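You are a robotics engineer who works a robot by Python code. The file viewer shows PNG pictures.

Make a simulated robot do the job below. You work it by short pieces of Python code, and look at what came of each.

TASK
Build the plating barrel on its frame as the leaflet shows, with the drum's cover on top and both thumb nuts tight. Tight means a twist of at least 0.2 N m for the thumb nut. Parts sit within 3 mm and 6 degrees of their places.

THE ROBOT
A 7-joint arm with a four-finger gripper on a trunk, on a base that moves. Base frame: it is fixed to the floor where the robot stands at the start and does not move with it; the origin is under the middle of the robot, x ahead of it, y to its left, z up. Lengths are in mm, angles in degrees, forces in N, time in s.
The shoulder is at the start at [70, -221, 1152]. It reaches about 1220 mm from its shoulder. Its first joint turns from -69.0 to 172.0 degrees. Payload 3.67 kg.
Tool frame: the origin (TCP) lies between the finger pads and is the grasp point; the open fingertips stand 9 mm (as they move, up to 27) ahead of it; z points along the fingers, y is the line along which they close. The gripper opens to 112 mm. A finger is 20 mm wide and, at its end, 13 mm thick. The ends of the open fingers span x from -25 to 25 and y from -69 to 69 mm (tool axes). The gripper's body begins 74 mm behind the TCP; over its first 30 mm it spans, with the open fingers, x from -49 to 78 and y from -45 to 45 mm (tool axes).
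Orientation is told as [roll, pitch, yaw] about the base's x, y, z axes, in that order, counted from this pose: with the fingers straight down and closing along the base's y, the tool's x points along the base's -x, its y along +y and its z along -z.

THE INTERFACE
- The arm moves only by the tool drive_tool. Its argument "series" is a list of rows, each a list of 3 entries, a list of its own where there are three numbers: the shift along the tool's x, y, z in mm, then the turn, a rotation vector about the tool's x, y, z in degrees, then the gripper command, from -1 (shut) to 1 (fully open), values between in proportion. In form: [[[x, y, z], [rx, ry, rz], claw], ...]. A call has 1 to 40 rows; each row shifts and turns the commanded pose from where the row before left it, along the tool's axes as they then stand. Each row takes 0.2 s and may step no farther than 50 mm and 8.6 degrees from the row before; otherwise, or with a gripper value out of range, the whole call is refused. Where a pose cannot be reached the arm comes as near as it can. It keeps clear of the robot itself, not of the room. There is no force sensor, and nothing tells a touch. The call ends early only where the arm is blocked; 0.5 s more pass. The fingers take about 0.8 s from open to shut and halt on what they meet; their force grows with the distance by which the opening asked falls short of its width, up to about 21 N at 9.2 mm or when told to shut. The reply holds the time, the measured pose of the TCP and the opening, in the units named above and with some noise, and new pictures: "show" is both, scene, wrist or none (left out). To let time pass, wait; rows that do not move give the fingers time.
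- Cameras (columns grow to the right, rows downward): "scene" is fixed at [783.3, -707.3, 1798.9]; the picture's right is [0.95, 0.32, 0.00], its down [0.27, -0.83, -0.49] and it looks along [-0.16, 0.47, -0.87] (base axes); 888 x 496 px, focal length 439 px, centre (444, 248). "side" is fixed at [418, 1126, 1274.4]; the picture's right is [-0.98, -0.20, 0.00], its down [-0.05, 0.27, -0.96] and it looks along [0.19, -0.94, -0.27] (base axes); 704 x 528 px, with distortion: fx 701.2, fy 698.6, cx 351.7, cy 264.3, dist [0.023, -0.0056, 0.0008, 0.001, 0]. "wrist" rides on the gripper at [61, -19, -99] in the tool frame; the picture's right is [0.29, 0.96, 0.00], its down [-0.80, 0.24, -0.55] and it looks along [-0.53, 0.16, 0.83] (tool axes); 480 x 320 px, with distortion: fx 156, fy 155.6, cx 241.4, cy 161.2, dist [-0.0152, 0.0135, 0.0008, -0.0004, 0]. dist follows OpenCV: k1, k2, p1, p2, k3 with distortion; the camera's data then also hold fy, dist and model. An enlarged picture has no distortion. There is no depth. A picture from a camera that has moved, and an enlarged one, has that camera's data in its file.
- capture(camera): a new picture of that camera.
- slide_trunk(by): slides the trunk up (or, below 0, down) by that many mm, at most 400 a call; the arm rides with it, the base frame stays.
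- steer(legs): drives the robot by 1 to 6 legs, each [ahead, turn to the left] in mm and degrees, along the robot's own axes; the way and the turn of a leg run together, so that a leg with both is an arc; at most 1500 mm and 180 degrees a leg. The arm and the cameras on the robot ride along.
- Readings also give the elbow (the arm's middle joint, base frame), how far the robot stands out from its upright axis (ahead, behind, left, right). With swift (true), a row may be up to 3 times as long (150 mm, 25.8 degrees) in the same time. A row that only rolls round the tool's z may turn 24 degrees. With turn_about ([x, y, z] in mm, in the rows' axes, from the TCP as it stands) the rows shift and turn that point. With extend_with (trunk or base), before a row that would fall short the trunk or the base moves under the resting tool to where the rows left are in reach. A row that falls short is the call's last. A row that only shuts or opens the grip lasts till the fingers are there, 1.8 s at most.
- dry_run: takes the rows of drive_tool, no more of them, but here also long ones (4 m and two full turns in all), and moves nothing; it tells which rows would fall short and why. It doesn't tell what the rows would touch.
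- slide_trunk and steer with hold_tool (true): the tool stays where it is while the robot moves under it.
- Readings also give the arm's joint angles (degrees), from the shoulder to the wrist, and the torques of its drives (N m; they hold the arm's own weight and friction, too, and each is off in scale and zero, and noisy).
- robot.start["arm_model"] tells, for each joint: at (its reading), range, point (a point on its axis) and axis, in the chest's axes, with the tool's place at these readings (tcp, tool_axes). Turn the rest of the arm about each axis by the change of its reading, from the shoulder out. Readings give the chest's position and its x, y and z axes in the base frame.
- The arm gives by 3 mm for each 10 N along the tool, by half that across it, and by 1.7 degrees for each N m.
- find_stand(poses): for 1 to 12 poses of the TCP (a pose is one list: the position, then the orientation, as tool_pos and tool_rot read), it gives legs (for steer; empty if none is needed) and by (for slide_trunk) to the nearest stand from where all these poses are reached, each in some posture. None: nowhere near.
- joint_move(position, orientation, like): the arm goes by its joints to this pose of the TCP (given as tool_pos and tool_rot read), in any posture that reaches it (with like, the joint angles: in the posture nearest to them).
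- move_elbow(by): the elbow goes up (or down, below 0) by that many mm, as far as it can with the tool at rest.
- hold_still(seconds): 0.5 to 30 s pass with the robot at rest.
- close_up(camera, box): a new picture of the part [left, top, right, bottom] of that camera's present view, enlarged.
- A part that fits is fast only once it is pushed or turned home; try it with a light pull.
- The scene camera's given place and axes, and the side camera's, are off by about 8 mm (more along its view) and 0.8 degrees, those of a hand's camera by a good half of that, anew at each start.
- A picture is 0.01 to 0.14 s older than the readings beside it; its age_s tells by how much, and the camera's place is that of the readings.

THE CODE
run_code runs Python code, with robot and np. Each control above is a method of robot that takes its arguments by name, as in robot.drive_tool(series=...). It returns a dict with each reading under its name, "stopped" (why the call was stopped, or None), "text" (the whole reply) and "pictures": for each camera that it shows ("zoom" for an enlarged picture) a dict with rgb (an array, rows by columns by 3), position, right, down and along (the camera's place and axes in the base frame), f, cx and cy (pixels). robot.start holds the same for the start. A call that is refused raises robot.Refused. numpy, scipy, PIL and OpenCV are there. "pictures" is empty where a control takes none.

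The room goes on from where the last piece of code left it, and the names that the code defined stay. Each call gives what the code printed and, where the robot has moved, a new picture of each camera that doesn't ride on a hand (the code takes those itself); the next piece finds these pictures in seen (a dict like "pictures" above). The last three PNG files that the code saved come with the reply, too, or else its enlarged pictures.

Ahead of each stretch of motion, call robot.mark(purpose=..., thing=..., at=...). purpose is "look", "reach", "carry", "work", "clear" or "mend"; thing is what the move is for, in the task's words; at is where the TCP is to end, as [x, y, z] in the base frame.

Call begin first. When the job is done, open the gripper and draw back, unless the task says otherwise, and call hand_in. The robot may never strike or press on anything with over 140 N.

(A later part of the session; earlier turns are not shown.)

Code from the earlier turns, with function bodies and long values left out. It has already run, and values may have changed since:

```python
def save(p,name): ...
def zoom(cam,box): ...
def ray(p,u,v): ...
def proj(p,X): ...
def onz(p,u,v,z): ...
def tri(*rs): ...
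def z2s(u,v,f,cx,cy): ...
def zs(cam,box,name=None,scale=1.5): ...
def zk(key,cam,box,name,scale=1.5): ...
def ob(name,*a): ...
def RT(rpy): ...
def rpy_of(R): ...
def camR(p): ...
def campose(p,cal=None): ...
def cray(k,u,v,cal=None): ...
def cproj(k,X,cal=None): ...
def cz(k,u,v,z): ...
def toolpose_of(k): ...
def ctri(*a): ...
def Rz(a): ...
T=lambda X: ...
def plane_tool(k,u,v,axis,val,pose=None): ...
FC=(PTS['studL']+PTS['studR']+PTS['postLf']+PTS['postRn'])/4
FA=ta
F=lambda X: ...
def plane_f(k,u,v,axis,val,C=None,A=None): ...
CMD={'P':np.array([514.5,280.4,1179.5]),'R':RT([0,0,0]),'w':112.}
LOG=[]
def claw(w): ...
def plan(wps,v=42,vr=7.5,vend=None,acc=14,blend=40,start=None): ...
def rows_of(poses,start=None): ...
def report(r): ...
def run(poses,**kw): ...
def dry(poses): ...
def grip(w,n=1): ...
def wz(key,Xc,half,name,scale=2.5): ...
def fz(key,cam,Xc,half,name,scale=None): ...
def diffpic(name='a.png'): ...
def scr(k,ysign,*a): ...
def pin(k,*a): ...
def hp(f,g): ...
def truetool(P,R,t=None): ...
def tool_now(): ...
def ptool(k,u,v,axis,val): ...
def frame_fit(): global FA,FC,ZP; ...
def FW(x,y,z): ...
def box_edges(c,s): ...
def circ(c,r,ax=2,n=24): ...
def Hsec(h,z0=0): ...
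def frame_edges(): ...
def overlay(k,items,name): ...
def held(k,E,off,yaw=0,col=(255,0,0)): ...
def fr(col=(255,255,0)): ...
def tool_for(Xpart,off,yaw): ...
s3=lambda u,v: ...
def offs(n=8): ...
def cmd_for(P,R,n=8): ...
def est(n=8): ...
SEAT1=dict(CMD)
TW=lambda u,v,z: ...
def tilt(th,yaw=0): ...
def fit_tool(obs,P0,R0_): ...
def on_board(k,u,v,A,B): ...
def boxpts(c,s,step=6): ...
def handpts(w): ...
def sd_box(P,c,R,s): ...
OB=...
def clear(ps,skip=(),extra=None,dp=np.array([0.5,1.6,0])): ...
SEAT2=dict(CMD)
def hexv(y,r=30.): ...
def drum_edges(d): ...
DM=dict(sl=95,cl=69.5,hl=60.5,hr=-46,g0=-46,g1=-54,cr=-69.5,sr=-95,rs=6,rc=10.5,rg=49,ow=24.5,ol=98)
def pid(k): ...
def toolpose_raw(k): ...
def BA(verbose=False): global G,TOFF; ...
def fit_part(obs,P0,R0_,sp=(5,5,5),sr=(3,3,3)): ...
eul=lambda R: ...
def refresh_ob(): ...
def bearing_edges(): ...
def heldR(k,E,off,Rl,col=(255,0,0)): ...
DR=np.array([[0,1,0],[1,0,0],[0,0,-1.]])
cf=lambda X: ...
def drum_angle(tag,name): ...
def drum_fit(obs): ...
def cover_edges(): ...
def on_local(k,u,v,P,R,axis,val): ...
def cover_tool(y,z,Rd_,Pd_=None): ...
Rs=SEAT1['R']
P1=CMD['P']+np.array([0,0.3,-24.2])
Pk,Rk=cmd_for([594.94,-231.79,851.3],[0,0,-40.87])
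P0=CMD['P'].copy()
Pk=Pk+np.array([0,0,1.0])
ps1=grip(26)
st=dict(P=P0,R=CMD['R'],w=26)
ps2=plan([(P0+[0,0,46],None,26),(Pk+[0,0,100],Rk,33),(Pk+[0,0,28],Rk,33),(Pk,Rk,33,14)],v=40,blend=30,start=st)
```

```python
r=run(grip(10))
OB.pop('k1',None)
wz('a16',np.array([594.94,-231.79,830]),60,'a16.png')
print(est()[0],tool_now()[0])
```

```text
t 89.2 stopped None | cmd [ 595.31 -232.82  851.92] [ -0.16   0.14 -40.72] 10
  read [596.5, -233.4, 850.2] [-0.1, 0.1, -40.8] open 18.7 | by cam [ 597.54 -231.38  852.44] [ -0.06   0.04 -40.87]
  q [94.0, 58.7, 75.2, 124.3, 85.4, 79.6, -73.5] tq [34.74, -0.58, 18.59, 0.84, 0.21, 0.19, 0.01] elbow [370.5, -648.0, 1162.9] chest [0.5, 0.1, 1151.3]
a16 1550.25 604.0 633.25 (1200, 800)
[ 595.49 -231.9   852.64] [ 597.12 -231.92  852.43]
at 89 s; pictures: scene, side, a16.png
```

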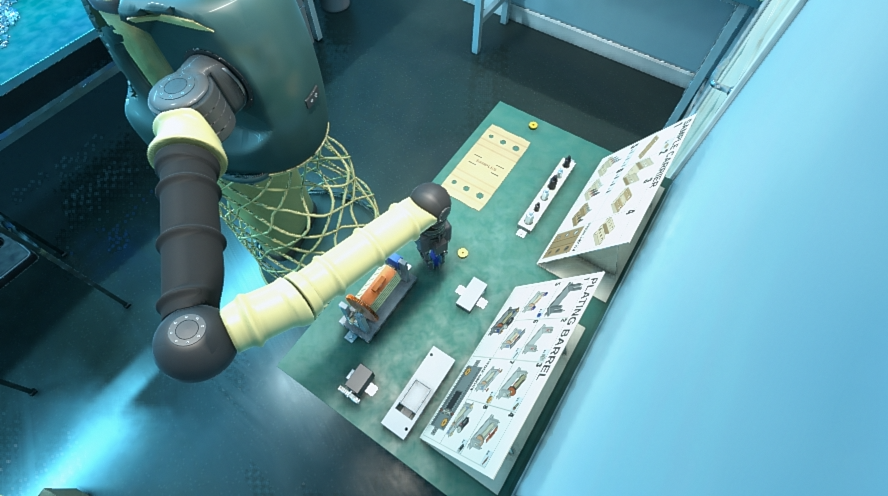

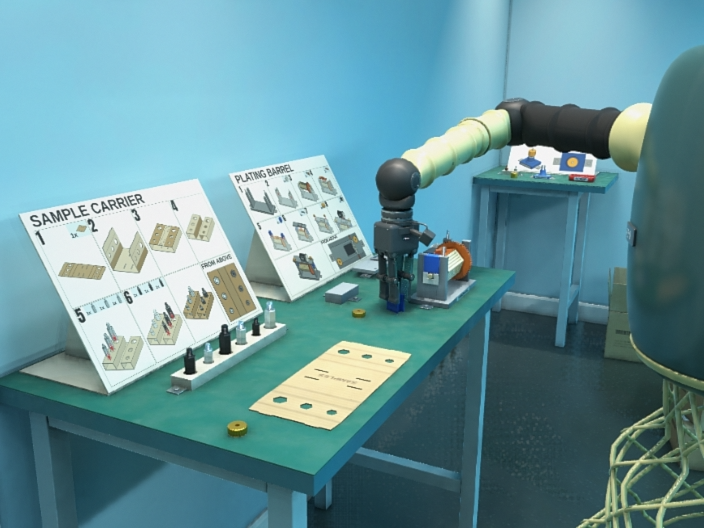

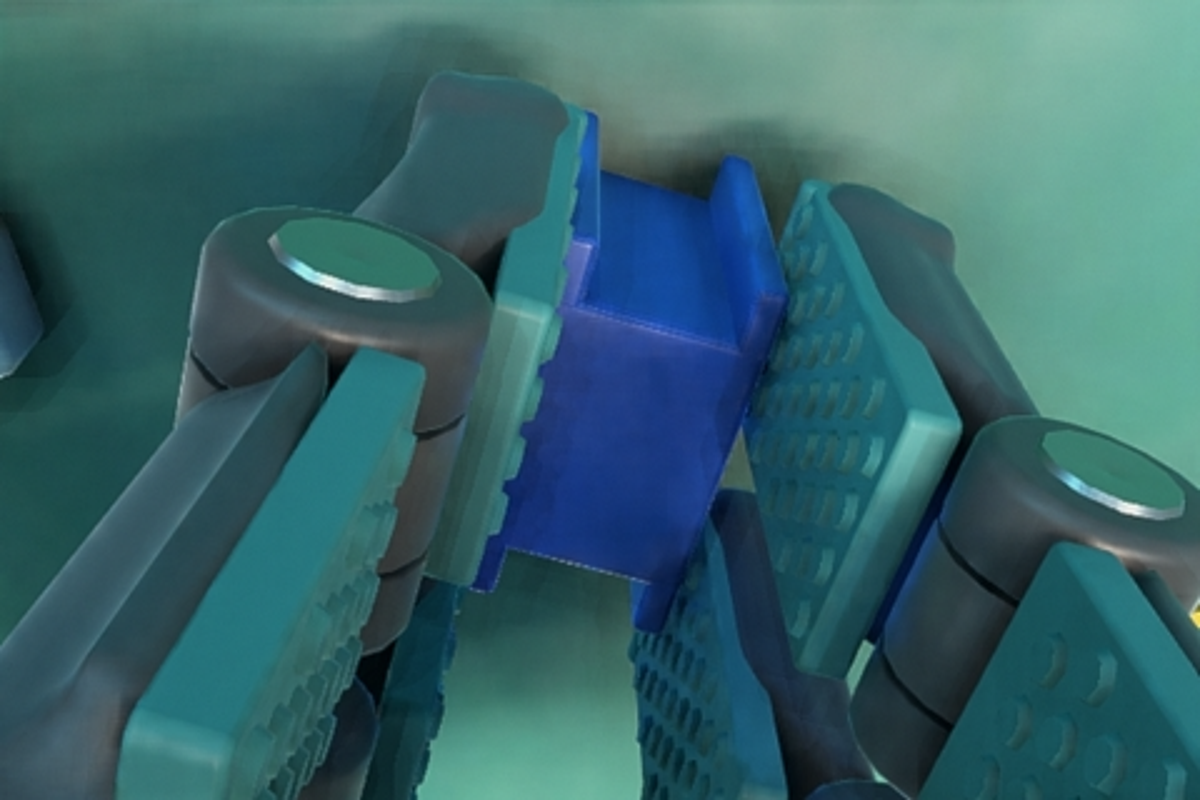

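```python
zt=14.8
for n,u,v in [('gr near R',737,350),('gr near L',580,306),('gr far L',508,547),('gr far R',648,582),('fl near R out',787,298),('fl near L in',598,241),('fl far L in',494,593),('fl far R in',635,628)]:
    print(n,ptool('a16',u,v,2,zt))
for n,u,v in [('b gr L',600,170),('b gr R',710,200),('b fl L',597,113),('b fl R in',727,155)]:
    print(n,ptool('a16',u,v,2,zt+37.6))
for l in LOG:
    if np.linalg.norm(l['cP'][:2]-SEAT2['P'][:2])<6 or np.linalg.norm(l['cP'][:2]-SEAT1['P'][:2])<6:
        print(l['t'],F(l['cP']),'read',F(l['P']),l['rot'],'true',F(truetool(l['Pw'],l['Rw'])[0]),l['q'])
```

```text
gr near R [13.45  6.44 14.8 ]
gr near L [13.35 -6.74 14.8 ]
gr far L [-9.66 -6.52 14.8 ]
gr far R [-9.52  6.25 14.8 ]
fl near R out [18.75  8.75 14.8 ]
fl near L in [18.83 -6.9  14.8 ]
fl far L in [-14.59  -6.5   14.8 ]
fl far R in [-14.49   6.61  14.8 ]
b gr L [13.37 -5.19 52.4 ]
b gr R [13.7   6.31 52.4 ]
b fl L [18.63 -7.08 52.4 ]
b fl R in [18.46  6.45 52.4 ]
11.7 [  0.82  78.87 972.48] read [  1.11  78.36 970.8 ] [ -0.3  -0.2 -15. ] true [  0.31  78.56 972.74] [123.9, 68.7, 58.2, 133.4, 98.6, 82.4, -104.2]
13.1 [  1.48  80.79 946.27] read [  0.97  80.08 945.  ] [ -0.2  -0.1 -14.6] true [  1.43  80.75 946.25] [121.9, 68.1, 56.7, 133.4, 96.0, 80.1, -104.0]
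14.2 [  1.08  80.39 934.27] read [  0.79  80.34 934.6 ] [ -0.2  -0.2 -14.6] true [  1.08  81.5  935.12] [121.1, 68.1, 56.0, 133.6, 94.8, 79.1, -103.8]
15.5 [  1.08  80.39 880.54] read [  1.5   80.01 880.5 ] [ -0.5  -0.1 -14.7] true [ -0.33  81.02 880.24] [115.5, 67.3, 54.4, 133.4, 88.6, 75.3, -102.0]
37.7 [  0.83 -79.61 946.37] read [ -0.84 -80.94 946.4 ] [ -0.4  -0.2 -14.8] true [ -0.03 -80.15 946.2 ] [108.0, 90.5, 74.4, 132.4, 91.0, 92.0, -123.3]
38.6 [  1.23 -79.71 934.37] read [ -0.08 -81.46 934.7 ] [ -0.4  -0.2 -14.8] true [  0.57 -79.55 933.53] [107.3, 90.4, 73.5, 132.3, 89.9, 90.8, -123.3]
39.8 [  1.23 -79.71 880.7 ] read [  0.21 -79.83 879.4 ] [ -0.5  -0.1 -14.8] true [  0.43 -78.87 881.15] [104.1, 89.9, 69.1, 131.9, 85.0, 85.2, -122.9]
82.4 [  1.28  80.39 962.2 ] read [  1.25  81.71 961.4 ] [ -0.1  -0.3 -14.9] true [ -1.13  81.94 963.41] [101.7, 70.9, 81.0, 133.6, 93.7, 89.0, -102.8]
82.9 [  1.88  78.59 959.4 ] read [  3.18  79.53 958.6 ] [ -0.1  -0.3 -14.9] true [  2.23  80.51 959.53] [101.5, 71.1, 80.7, 133.4, 93.5, 88.8, -103.1]
84.0 [  1.13  78.59 945.1 ] read [  1.82  78.03 944.1 ] [  0.1  -0.5 -15. ] true [  0.5   79.37 946.09] [100.7, 71.4, 79.8, 133.8, 92.0, 87.5, -103.0]
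85.2 [  1.05  78.88 920.9 ] read [  1.55  78.68 919.6 ] [ -0.3  -0.2 -14.9] true [  0.77  78.95 923.26] [99.2, 71.0, 78.0, 133.6, 89.5, 85.7, -102.8]
85.8 [  1.05  78.88 920.9 ] read [  1.91  78.47 919.4 ] [ -0.3  -0.1 -15. ] true [  1.02  78.82 923.1 ] [99.2, 71.0, 78.0, 133.5, 89.6, 85.7, -102.9]
at 89 s; pictures: none, as the robot has not moved
```

```python
kp=boxpts((2.0,0,14.8+18.8),(33.3,18.5,37.6),4)
PR=FW(2.5,-80.4,961.6)
ps=plan([(CMD['P']+[0,0,70],None,None),(FW(45,20,992),Rs,None),(PR+[0,0,30],Rs,None),(PR,Rs,None,15)],v=44,blend=40)
clear(ps,skip=(),extra=(kp,19.5),dp=np.array([0,1.0,0.5]));dry(ps)
for p in ps: print(F(p[0]),rpy_of(p[1]))
```

```text
clear {'table': (14.4, 0), 'postsL': (4.9, 4), 'postsR': (1.9, 11), 'studR': (2.4, 11), 'drumF': (24.0, 4), 'gearF': (17.7, 11), 'coverF': (25.3, 4)}
12 rows; every row is in reach
[ 50.32 158.45 865.3 ] [ -0.16   0.14 -40.72]
[ 50.32 158.43 891.84] [ -0.16   0.14 -40.72]
[ 49.87 146.75 923.88] [ -0.17   0.11 -38.52]
[ 48.54 112.22 945.32] [ -0.21   0.03 -32.04]
[ 47.08  74.16 964.58] [ -0.27  -0.05 -24.9 ]
[ 44.55  36.02 982.48] [ -0.34  -0.12 -18.26]
[ 34.88  -2.72 991.24] [ -0.37  -0.16 -14.98]
[ 19.29 -40.74 991.76] [ -0.38  -0.16 -14.73]
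[  7.54 -68.5  991.64] [ -0.38  -0.16 -14.73]
[  3.06 -79.08 985.46] [ -0.38  -0.16 -14.73]
[  2.5  -80.4  972.34] [ -0.38  -0.16 -14.73]
[  2.5 -80.4 961.6] [ -0.38  -0.16 -14.73]
at 89 s; pictures: scene, side
```

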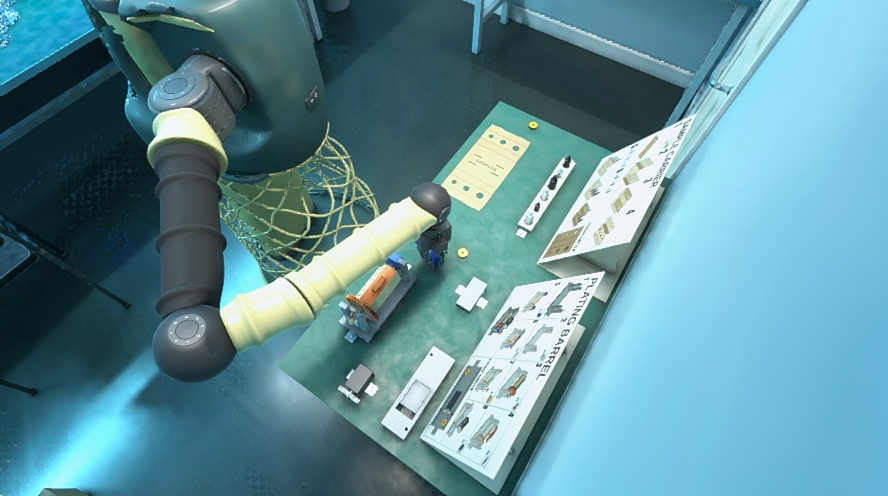

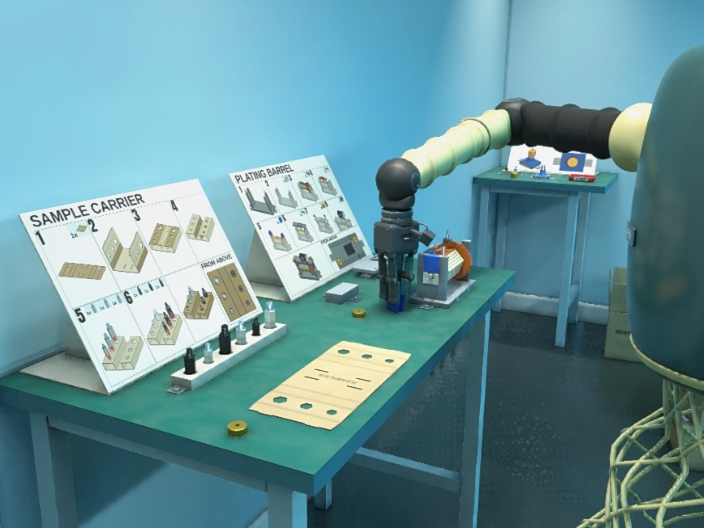

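```python
ps=plan([(CMD['P']+[0,0,118],None,None),(FW(28,20,995),Rs,None),(PR+[0,0,32],Rs,None),(PR+[0,0,0.3],Rs,None,15)],v=44,blend=45)
clear(ps,skip=(),extra=(kp,19.5),dp=np.array([0,1.0,0.5]));dry(ps)
d=[(round(float(sd_box(p+np.vstack([handpts(19.5),kp])@R_.T,*OB['postsL']).min()),1),round(float(sd_box(p+np.vstack([handpts(19.5),kp])@R_.T,*OB['studL']).min()),1)) for p,R_,w in ps];print(d)
if min(min(x) for x in d)>12:
    robot.mark(purpose='carry',thing='keeper',at=FW(2,-80,921.5).tolist())
    r=run(ps)
    wz('a17',FW(0,-80,912),50,'a17.png')
    fz('a18','side',FW(0,-80,915),30,'a18.png')
    print(F(est()[0]),F(tool_now()[0]))
```

```text
clear {'table': (14.5, 0), 'postsL': (25.1, 5), 'postsR': (2.2, 12), 'studR': (2.4, 12), 'gearF': (17.7, 12)}
13 rows; every row is in reach
[(40.3, 59.6), (41.9, 65.9), (50.0, 69.1), (48.8, 63.9), (28.1, 44.3), (24.6, 37.4), (40.7, 44.8), (76.0, 72.2), (111.6, 105.2), (135.4, 130.8), (140.9, 137.8), (137.5, 136.3), (134.8, 134.8)]
t 92.2 stopped None | cmd [ 487.47 -451.24  961.9 ] [ -0.38  -0.16 -14.73] 10.0
  read [486.4, -451.5, 962.0] [-0.5, -0.3, -14.7] open 18.7 | by cam [ 487.5  -449.93  963.12] [ -0.41  -0.33 -14.88]
  q [104.8, 90.1, 79.3, 132.0, 92.1, 93.3, -123.3] tq [17.21, -6.82, 17.24, -0.78, 0.4, 0.22, -0.01] elbow [107.5, -740.5, 1156.7] chest [-0.7, -0.5, 1153.0]
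a17 1864.5 593.25 824.0 (1200, 800)
a18 16299.2 -1740.9 1196.7 (1408, 1050)
[  2.44 -79.42 962.89] [  2.23 -79.82 963.11]
at 92 s; pictures: scene, side, a17.png, a18.png
```

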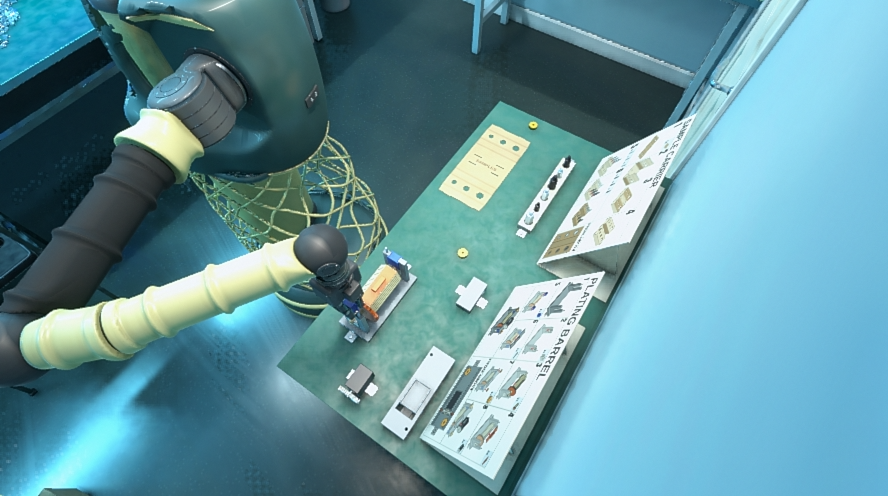

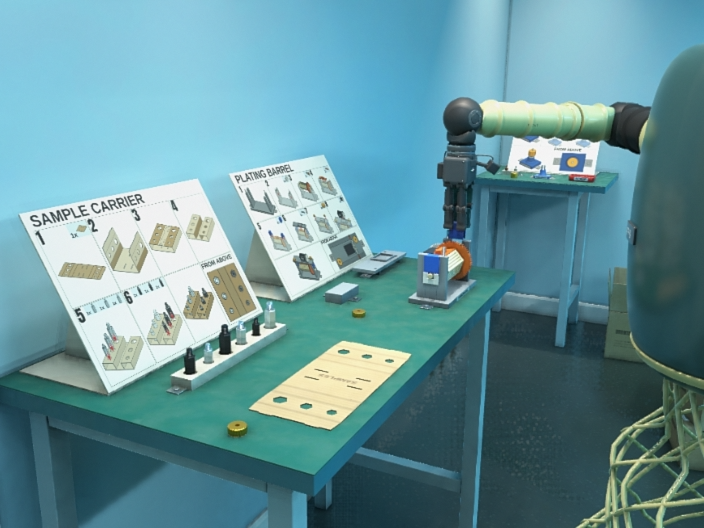

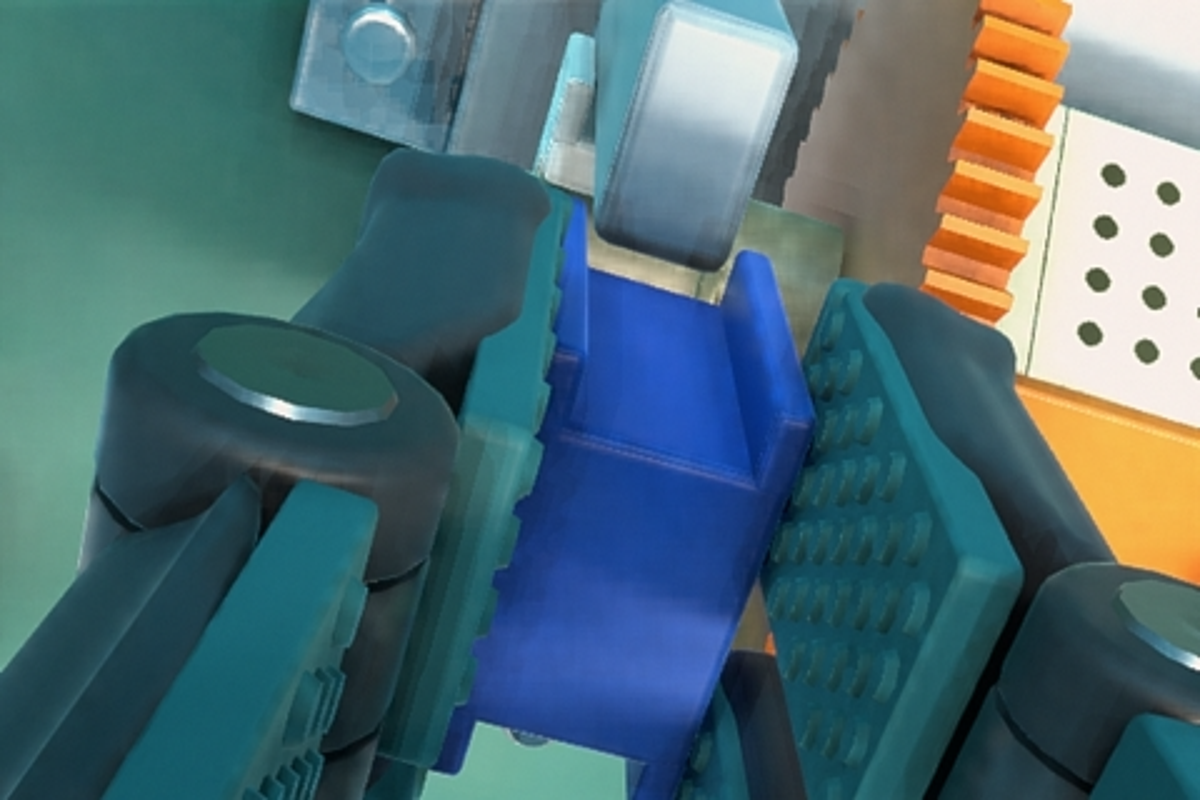

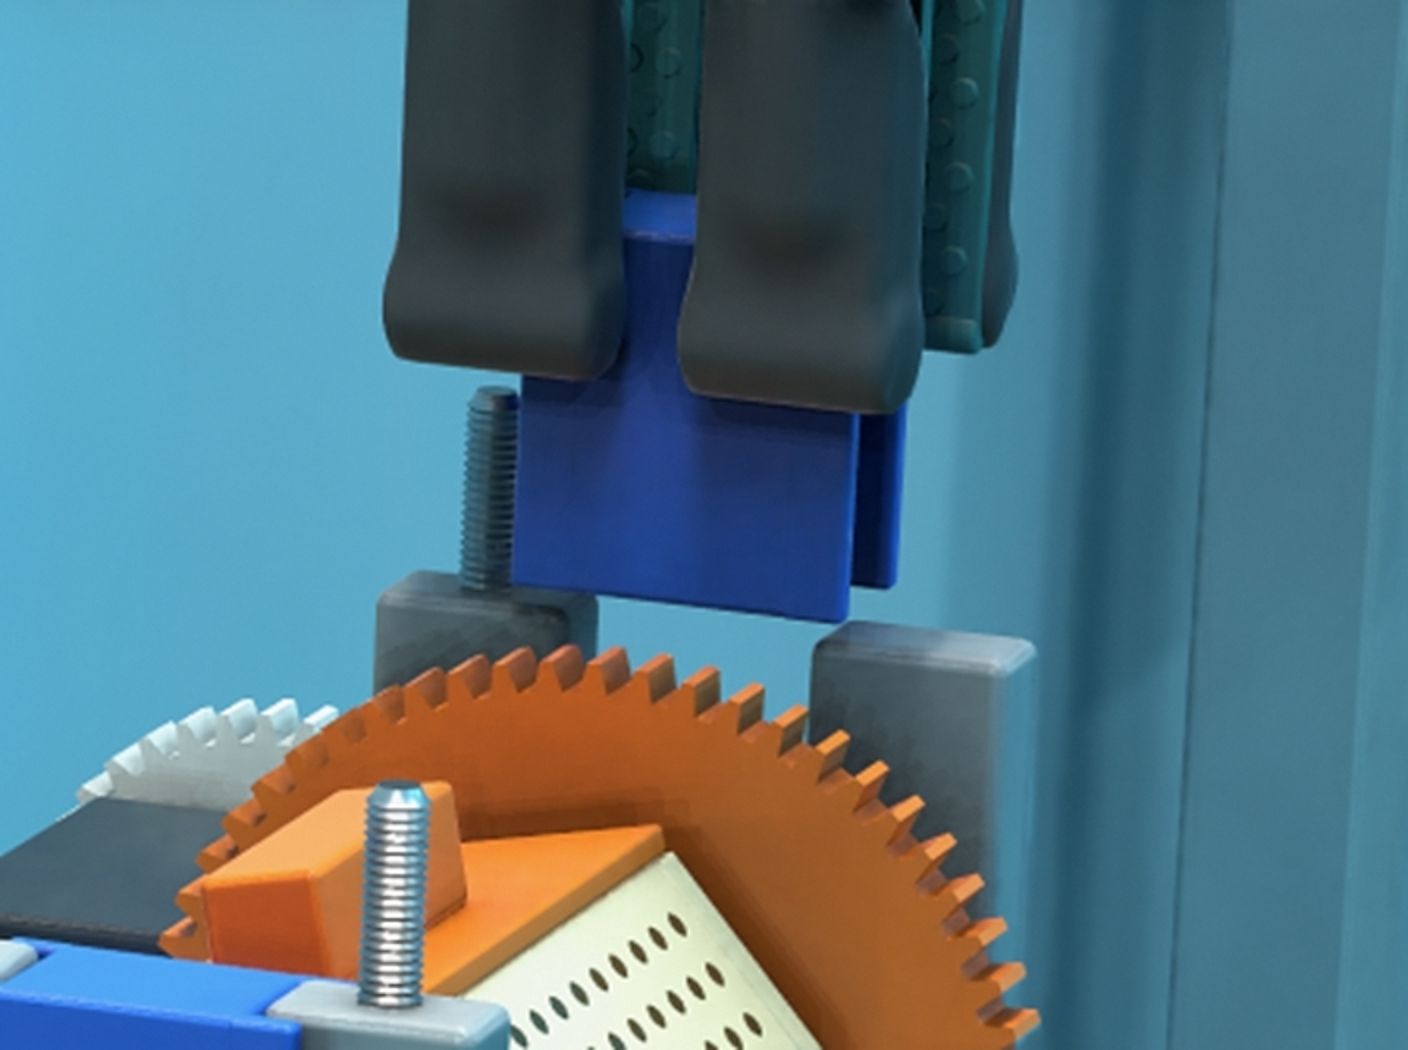

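```python
for n,u,v,y in [('k bl',512,584,-70.75),('k br',847,623,-70.75),('postF l',377,600,-74.25),('postF r',556,622,-74.25),('postN l',812,650,-74.25),('postN r',998,674,-74.25)]:
    print(n,plane_f('a18',u,v,1,y))
zb=52.4;zp=55.2
for n,u,v in [('gr L',588,268),('gr R',722,306),('fl L in',586,203),('fl R in',741,252)]:
    print(n,ptool('a17',u,v,2,zb))
for n,u,v in [('post R1',797,55),('post R2',729,255),('post L1',660,12),('post L2',595,225),('post inner',700,270),('post inner',608,242),('post outer',780,25)]:
    print(n,ptool('a17',u,v,2,zp))
for n,u,v in [('gear L',965,100),('gear R',1062,92),('gear L2',924,255),('gear R2',1028,248)]:
    print(n,ptool('a17',u,v,2,zp+1),ptool('a17',u,v,2,zp-2))
```

```text
k bl [ 16.86 -70.75 910.9 ]
k br [-17.39 -70.75 910.9 ]
postF l [ 31.85 -74.25 906.83]
postF r [ 13.28 -74.25 906.73]
postN l [-12.94 -74.25 906.94]
postN r [-31.79 -74.25 906.72]
gr L [13.27 -5.2  52.4 ]
gr R [13.48  6.49 52.4 ]
fl L in [18.3  -6.88 52.4 ]
fl R in [18.21  6.52 52.4 ]
post R1 [33.52  6.06 55.2 ]
post R2 [16.96  6.08 55.2 ]
post L1 [33.39 -5.36 55.2 ]
post L2 [16.07 -5.44 55.2 ]
post inner [15.05  4.15 55.2 ]
post inner [15.04 -3.99 55.2 ]
post outer [35.23  4.   55.2 ]
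gear L [34.09 20.44 56.2 ] [34.54 19.71 53.2 ]
gear R [36.94 27.7  56.2 ] [37.33 26.83 53.2 ]
gear L2 [21.5  22.05 56.2 ] [22.19 21.29 53.2 ]
gear R2 [24.6  30.24 56.2 ] [25.23 29.33 53.2 ]
at 92 s; pictures: none, as the robot has not moved
```

```python
P1=CMD['P']+Rz(FA)@np.array([-0.1,0.35,-1.5])
r=run([(P1,CMD['R'],10.0),(P1+[0,0,-3.5],CMD['R'],10.0),(P1+[0,0,-9],CMD['R'],10.0),(P1+[0,0,-15],CMD['R'],10.0)])
wz('a19',FW(0,-75,900),60,'a19.png')
fz('a20','side',FW(0,-80,910),30,'a20.png')
print(F(est()[0]),F(tool_now()[0]))
```

```text
t 93.5 stopped None | cmd [ 487.46 -450.87  945.4 ] [ -0.38  -0.16 -14.73] 10.0
  read [486.2, -450.4, 944.7] [-0.5, -0.3, -14.7] open 18.7 | by cam [ 487.07 -448.19  946.11] [ -0.28  -0.28 -14.78]
  q [103.9, 90.2, 77.9, 132.1, 90.6, 91.6, -123.3] tq [17.48, -6.37, 17.85, 0.15, 0.24, 0.46, 0.01] elbow [103.5, -744.0, 1151.3] chest [-0.8, -0.4, 1152.9]
a19 1548.5 564.25 713.0 (1200, 800)
a20 16299.2 -1717.5 1149.5 (1408, 1050)
[  2.51 -79.04 946.32] [  1.37 -78.24 946.1 ]
at 93 s; pictures: scene, side, a19.png, a20.png
```

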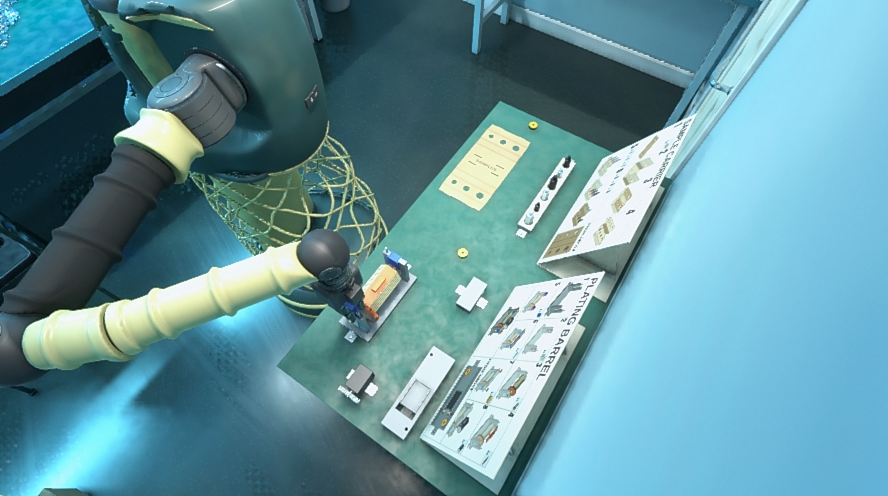

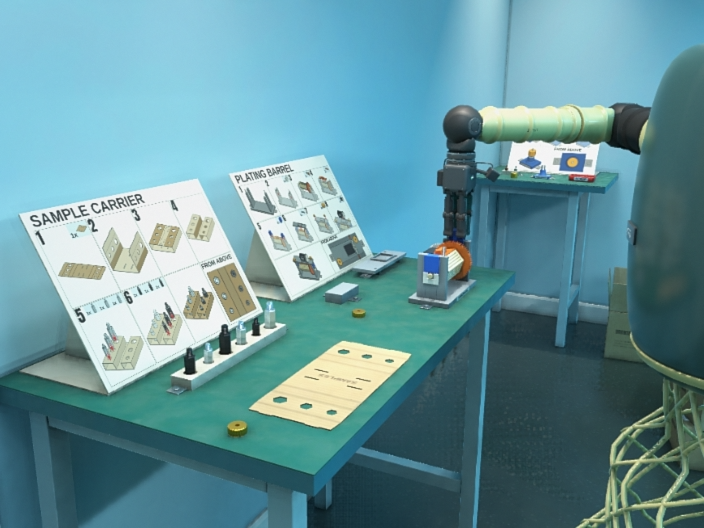

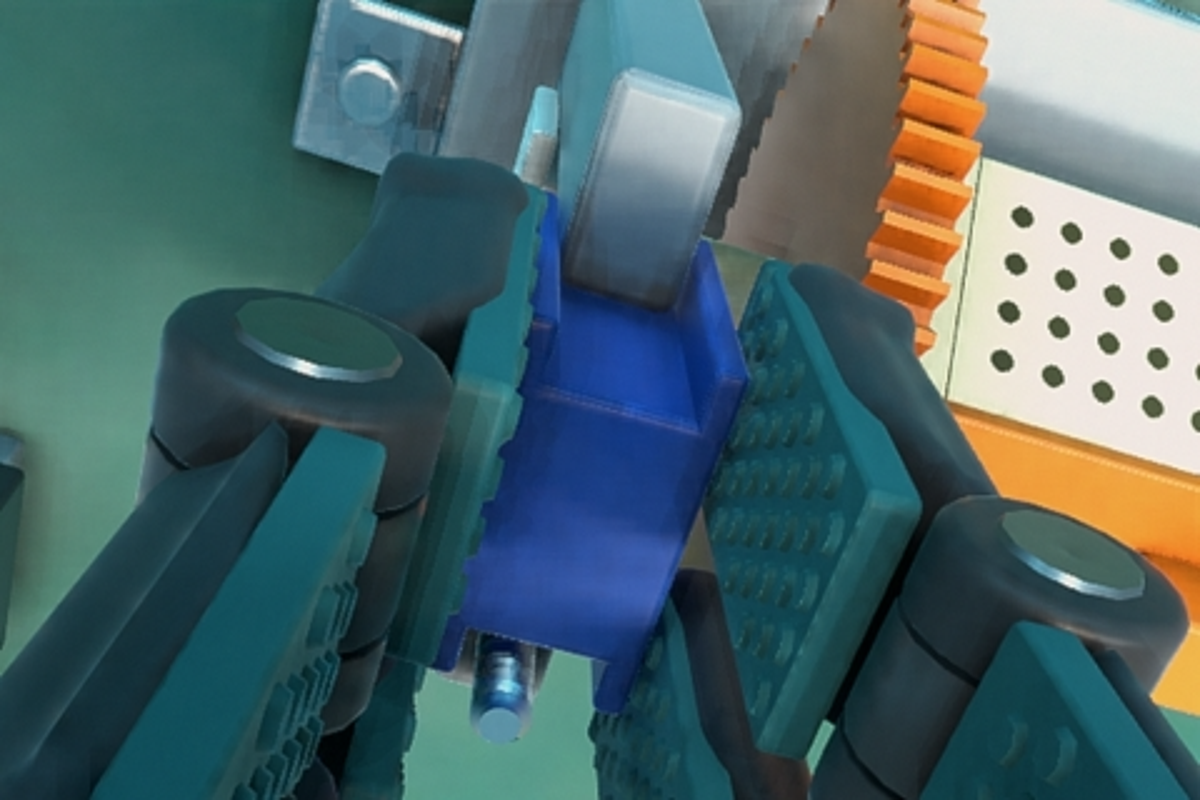

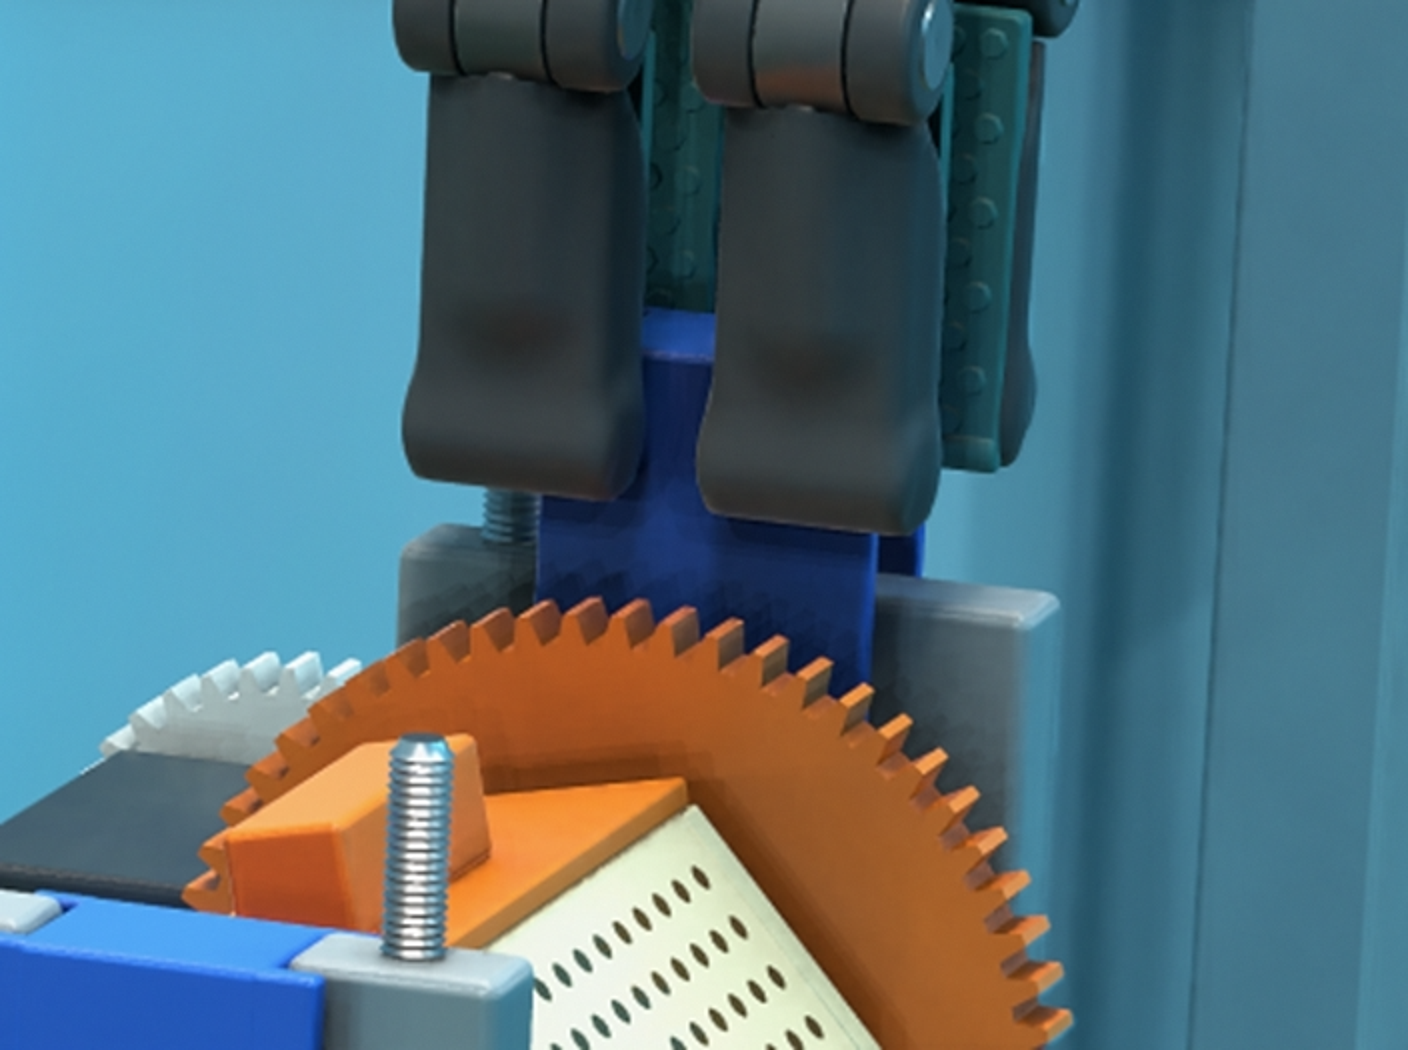

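```python
print(DM,DR)
z=zk('a21','wrist',[270,55,360,145],'a21.png',2.5)
Pt,Rt=truetool(*toolpose_of('a21'));print(F(Pt))
```

```text
{'sl': 95, 'cl': 69.5, 'hl': 60.5, 'hr': -44, 'g0': -44, 'g1': -52.5, 'cr': -69.5, 'sr': -95, 'rs': 6, 'rc': 10, 'rg': 46.3, 'ow': 24.5, 'ol': 94.4} [[ 0.  1.  0.]
 [ 1.  0.  0.]
 [ 0.  0. -1.]]
a21 1373.5 -50.75 943.75 (1200, 800)
[  1.37 -78.24 946.1 ]
at 93 s; pictures: a21.png
```

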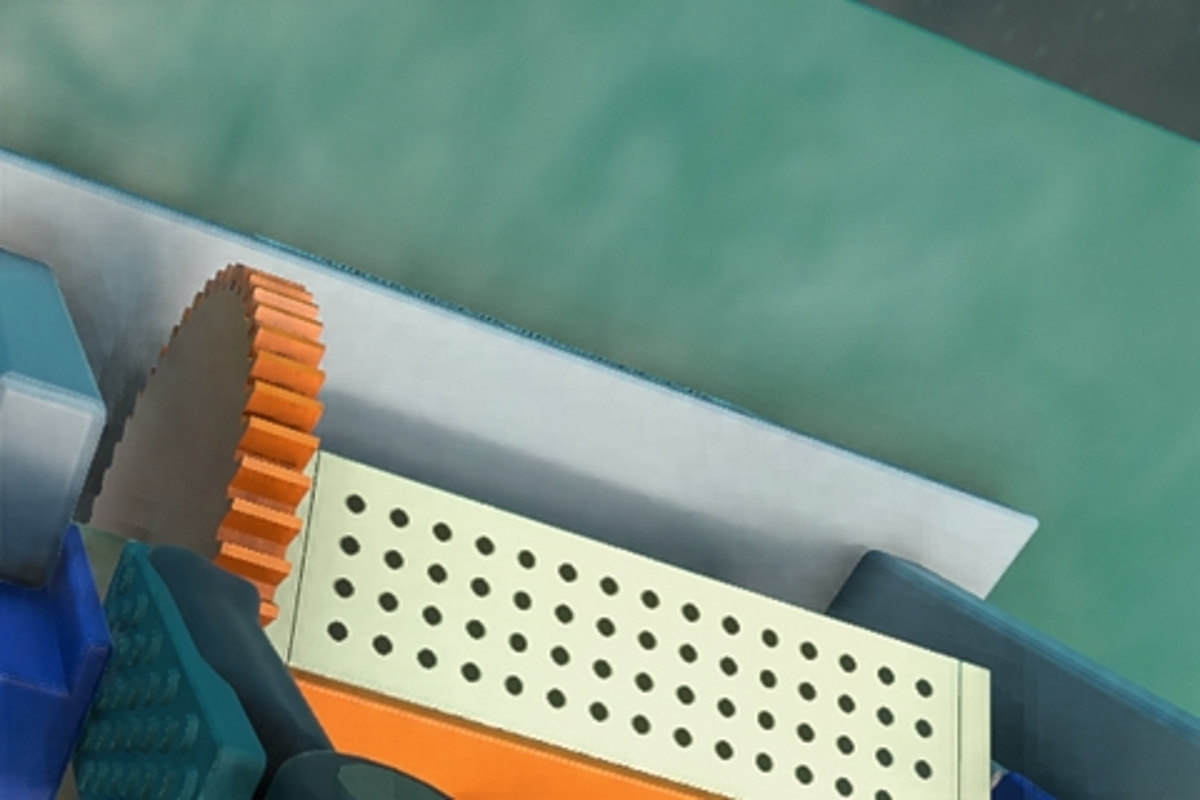

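```python
def on_rim(k,u,v,r=46.3,cx=1.0,cz_=864):
    o,d=cray(k,u,v);o=Rz(-FA)@(o-FC);d=Rz(-FA)@d
    a=d[0]**2+d[2]**2;b=2*((o[0]-cx)*d[0]+(o[2]-cz_)*d[2]);c=(o[0]-cx)**2+(o[2]-cz_)**2-r*r
    D=b*b-4*a*c
    if D<0: return None
    X=o+d*(-b-np.sqrt(D))/(2*a);return X
print(FC)
for k,pts in [('a21',[(222,543),(293,567),(233,500),(303,522),(242,457),(310,481),(250,417),(319,440)]),('a19',[(870,262),(950,287),(883,213),(963,238),(894,164),(972,190),(903,120),(980,146)]),('a17',[(928,270),(1014,298),(943,214),(1029,243),(957,162),(1042,190)])]:
    Pt,Rt=truetool(*toolpose_of(k))
    for u,v in pts:
        X=on_rim(k,u,v);Xw=FC+Rz(FA)@X;print(k,X,'tool',Rt.T@(Xw-Pt))
```

```text
[ 505.8  -372.92    0.  ]
a21 [-22.32 -56.41 904.  ] tool [23.87 22.09 41.86]
a21 [-22.19 -48.21 904.07] tool [23.72 30.3  41.75]
a21 [-26.26 -56.41 901.42] tool [27.82 22.12 44.41]
a21 [-26.31 -48.36 901.39] tool [27.85 30.17 44.41]
a21 [-30.05 -56.47 898.35] tool [31.63 22.08 47.46]
a21 [-29.91 -48.57 898.47] tool [31.47 29.98 47.3 ]
a21 [-33.5  -56.42 894.88] tool [35.09 22.16 50.91]
a21 [-33.5  -48.37 894.88] tool [35.07 30.21 50.87]
a19 [-22.22 -56.55 904.06] tool [23.77 21.95 41.8 ]
a19 [-22.25 -48.41 904.04] tool [23.77 30.1  41.78]
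a19 [-26.21 -56.51 901.46] tool [27.77 22.02 44.37]
a19 [-26.27 -48.36 901.42] tool [27.81 30.17 44.38]
a19 [-30.06 -56.51 898.34] tool [31.64 22.05 47.47]
a19 [-30.03 -48.49 898.36] tool [31.59 30.06 47.41]
a19 [-33.43 -56.44 894.96] tool [35.03 22.14 50.83]
a19 [-33.4  -48.47 894.99] tool [34.98 30.11 50.77]
a17 [-17.77 -57.29 906.32] tool [20.35 22.94 56.49]
a17 [-17.71 -49.31 906.35] tool [20.28 30.92 56.41]
a17 [-22.05 -57.37 904.15] tool [24.64 22.89 58.63]
a17 [-21.95 -49.39 904.21] tool [24.53 30.86 58.52]
a17 [-25.91 -57.32 901.68] tool [28.52 22.96 61.09]
a17 [-25.89 -49.45 901.69] tool [28.49 30.82 61.02]
at 93 s; pictures: none, as the robot has not moved
```

```python
for n,u,v in [('left end',990,670),('left seam',960,661),('right seam',318,451)]:
    print(n,plane_f('a21',u,v,2,869.2))
print('collar',[on_rim('a17',u,v,10) for u,v in [(700,290),(706,275),(845,225),(840,265)]],[plane_f('a17',u,v,2,867) for u,v in [(845,225),(755,200)]])
z=zk('a22','scene',[330,280,400,345],'a22.png',1.5)
fz('a23','side',FW(0,80,864),14,'a23.png')
```

```text
left end [-28.83  60.81 869.2 ]
left seam [-28.71  56.01 869.2 ]
right seam [-28.32 -39.92 869.2 ]
collar [array([ -1.07, -70.81, 873.78]), array([ -2.6 , -70.66, 873.33]), None, array([ -6.84, -57.18, 870.21])] [array([-10.11, -57.53, 867.  ]), array([ -9.77, -67.43, 867.  ])]
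a22 5022.15 1570.4499999999998 -366.04999999999995 (1332, 744)
a23 22182.8 -1833.9 201.3 (1408, 1050)
at 93 s; pictures: a22.png, a23.png
```

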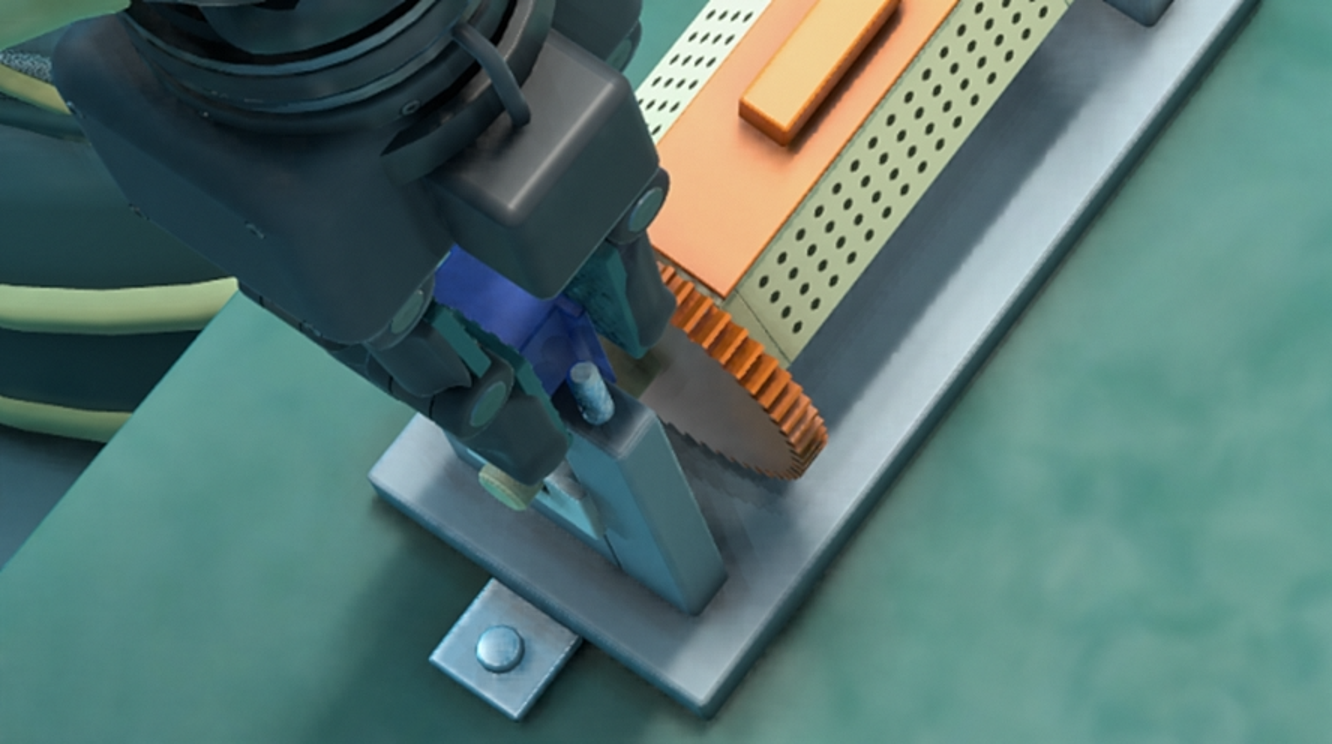

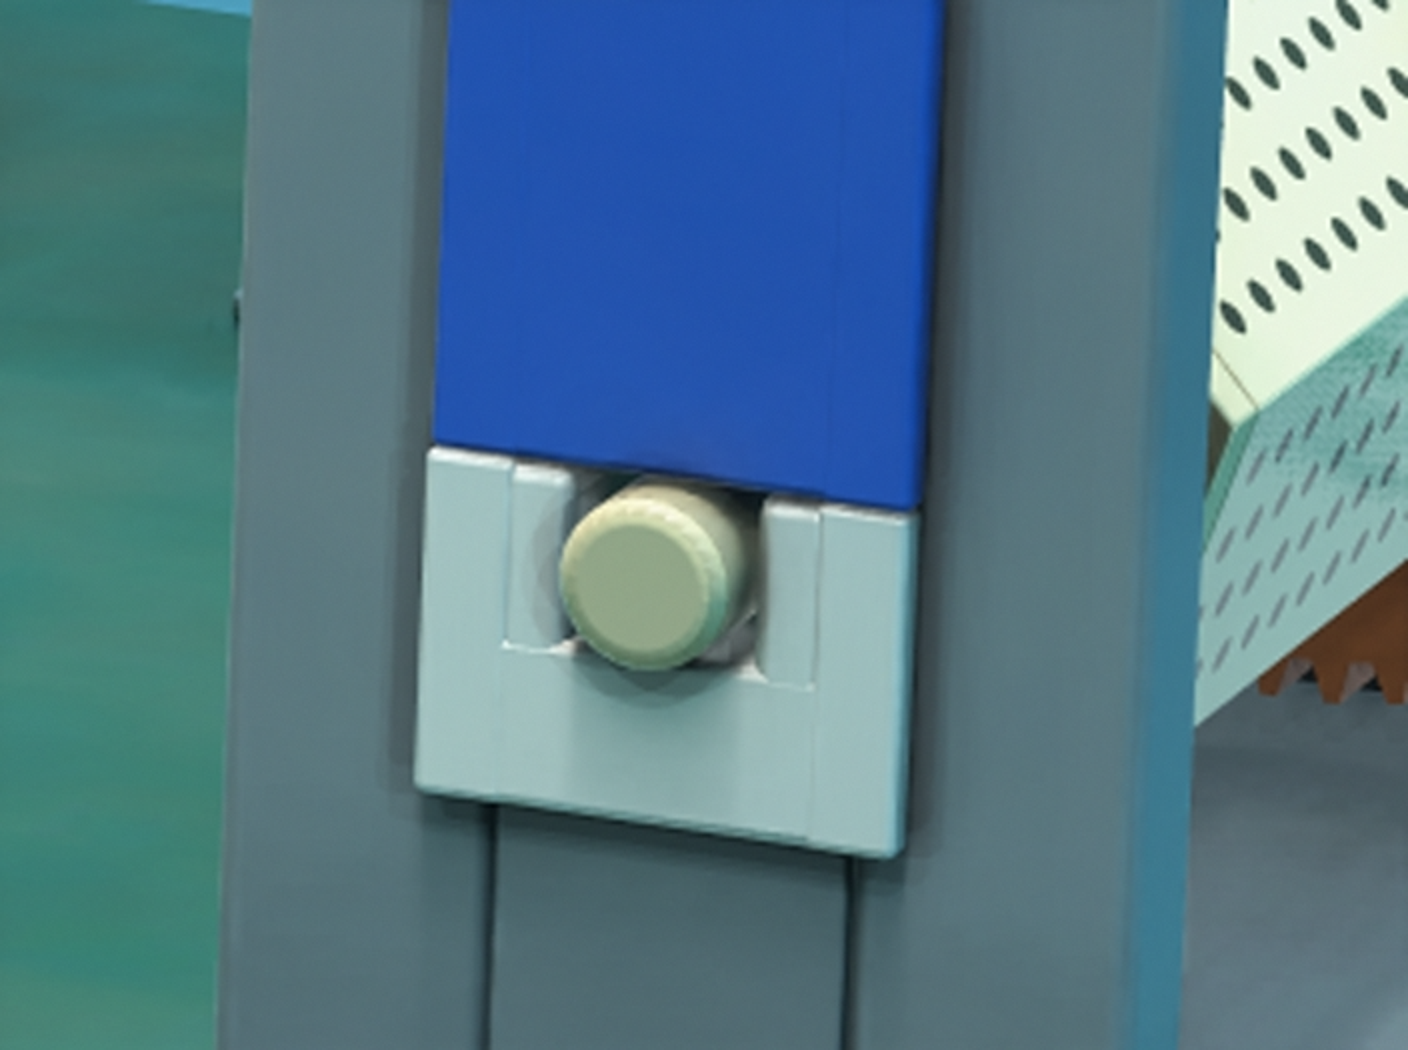

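```python
print('tip',plane_f('a20',880,533,1,-63.5),plane_f('a20',590,499,1,-63.5),'keeper top',plane_f('a20',680,359,1,-70.75),'gear top',plane_f('a20',590,600,1,-57),plane_f('a20',640,601,1,-57))
OB['gearF']=(FW(0.5,-53,864),Rz(FA),(93,8.2,93))
P1=CMD['P']+Rz(FA)@np.array([0,-0.3,-8.5])
r=run(plan([(P1,None,None)],v=6,acc=6))
fz('a24','side',FW(0,-70,910),25,'a24.png')
wz('a25',FW(0,-70,900),60,'a25.png')
```

```text
tip [-20.31 -63.5  917.02] [  9.12 -63.5  917.07] keeper top [  3.02 -70.75 930.34] gear top [  6.52 -57.   908.58] [  1.45 -57.   909.07]
t 94.1 stopped None | cmd [ 487.38 -451.16  936.9 ] [ -0.38  -0.16 -14.73] 10.0
  read [486.8, -449.8, 935.3] [-0.5, -0.2, -14.8] open 18.7 | by cam [ 486.83 -449.32  936.67] [ -0.44  -0.29 -14.76]
  q [103.4, 90.2, 77.2, 132.2, 89.8, 90.8, -123.3] tq [17.22, -5.52, 17.89, 0.07, 0.27, 0.23, 0.06] elbow [103.5, -744.0, 1151.3] chest [-0.7, -0.6, 1152.9]
a24 19806.0 -2209.9 1256.5 (1408, 1050)
a25 1548.5 494.5 663.0 (1200, 800)
at 94 s; pictures: scene, side, a24.png, a25.png
```

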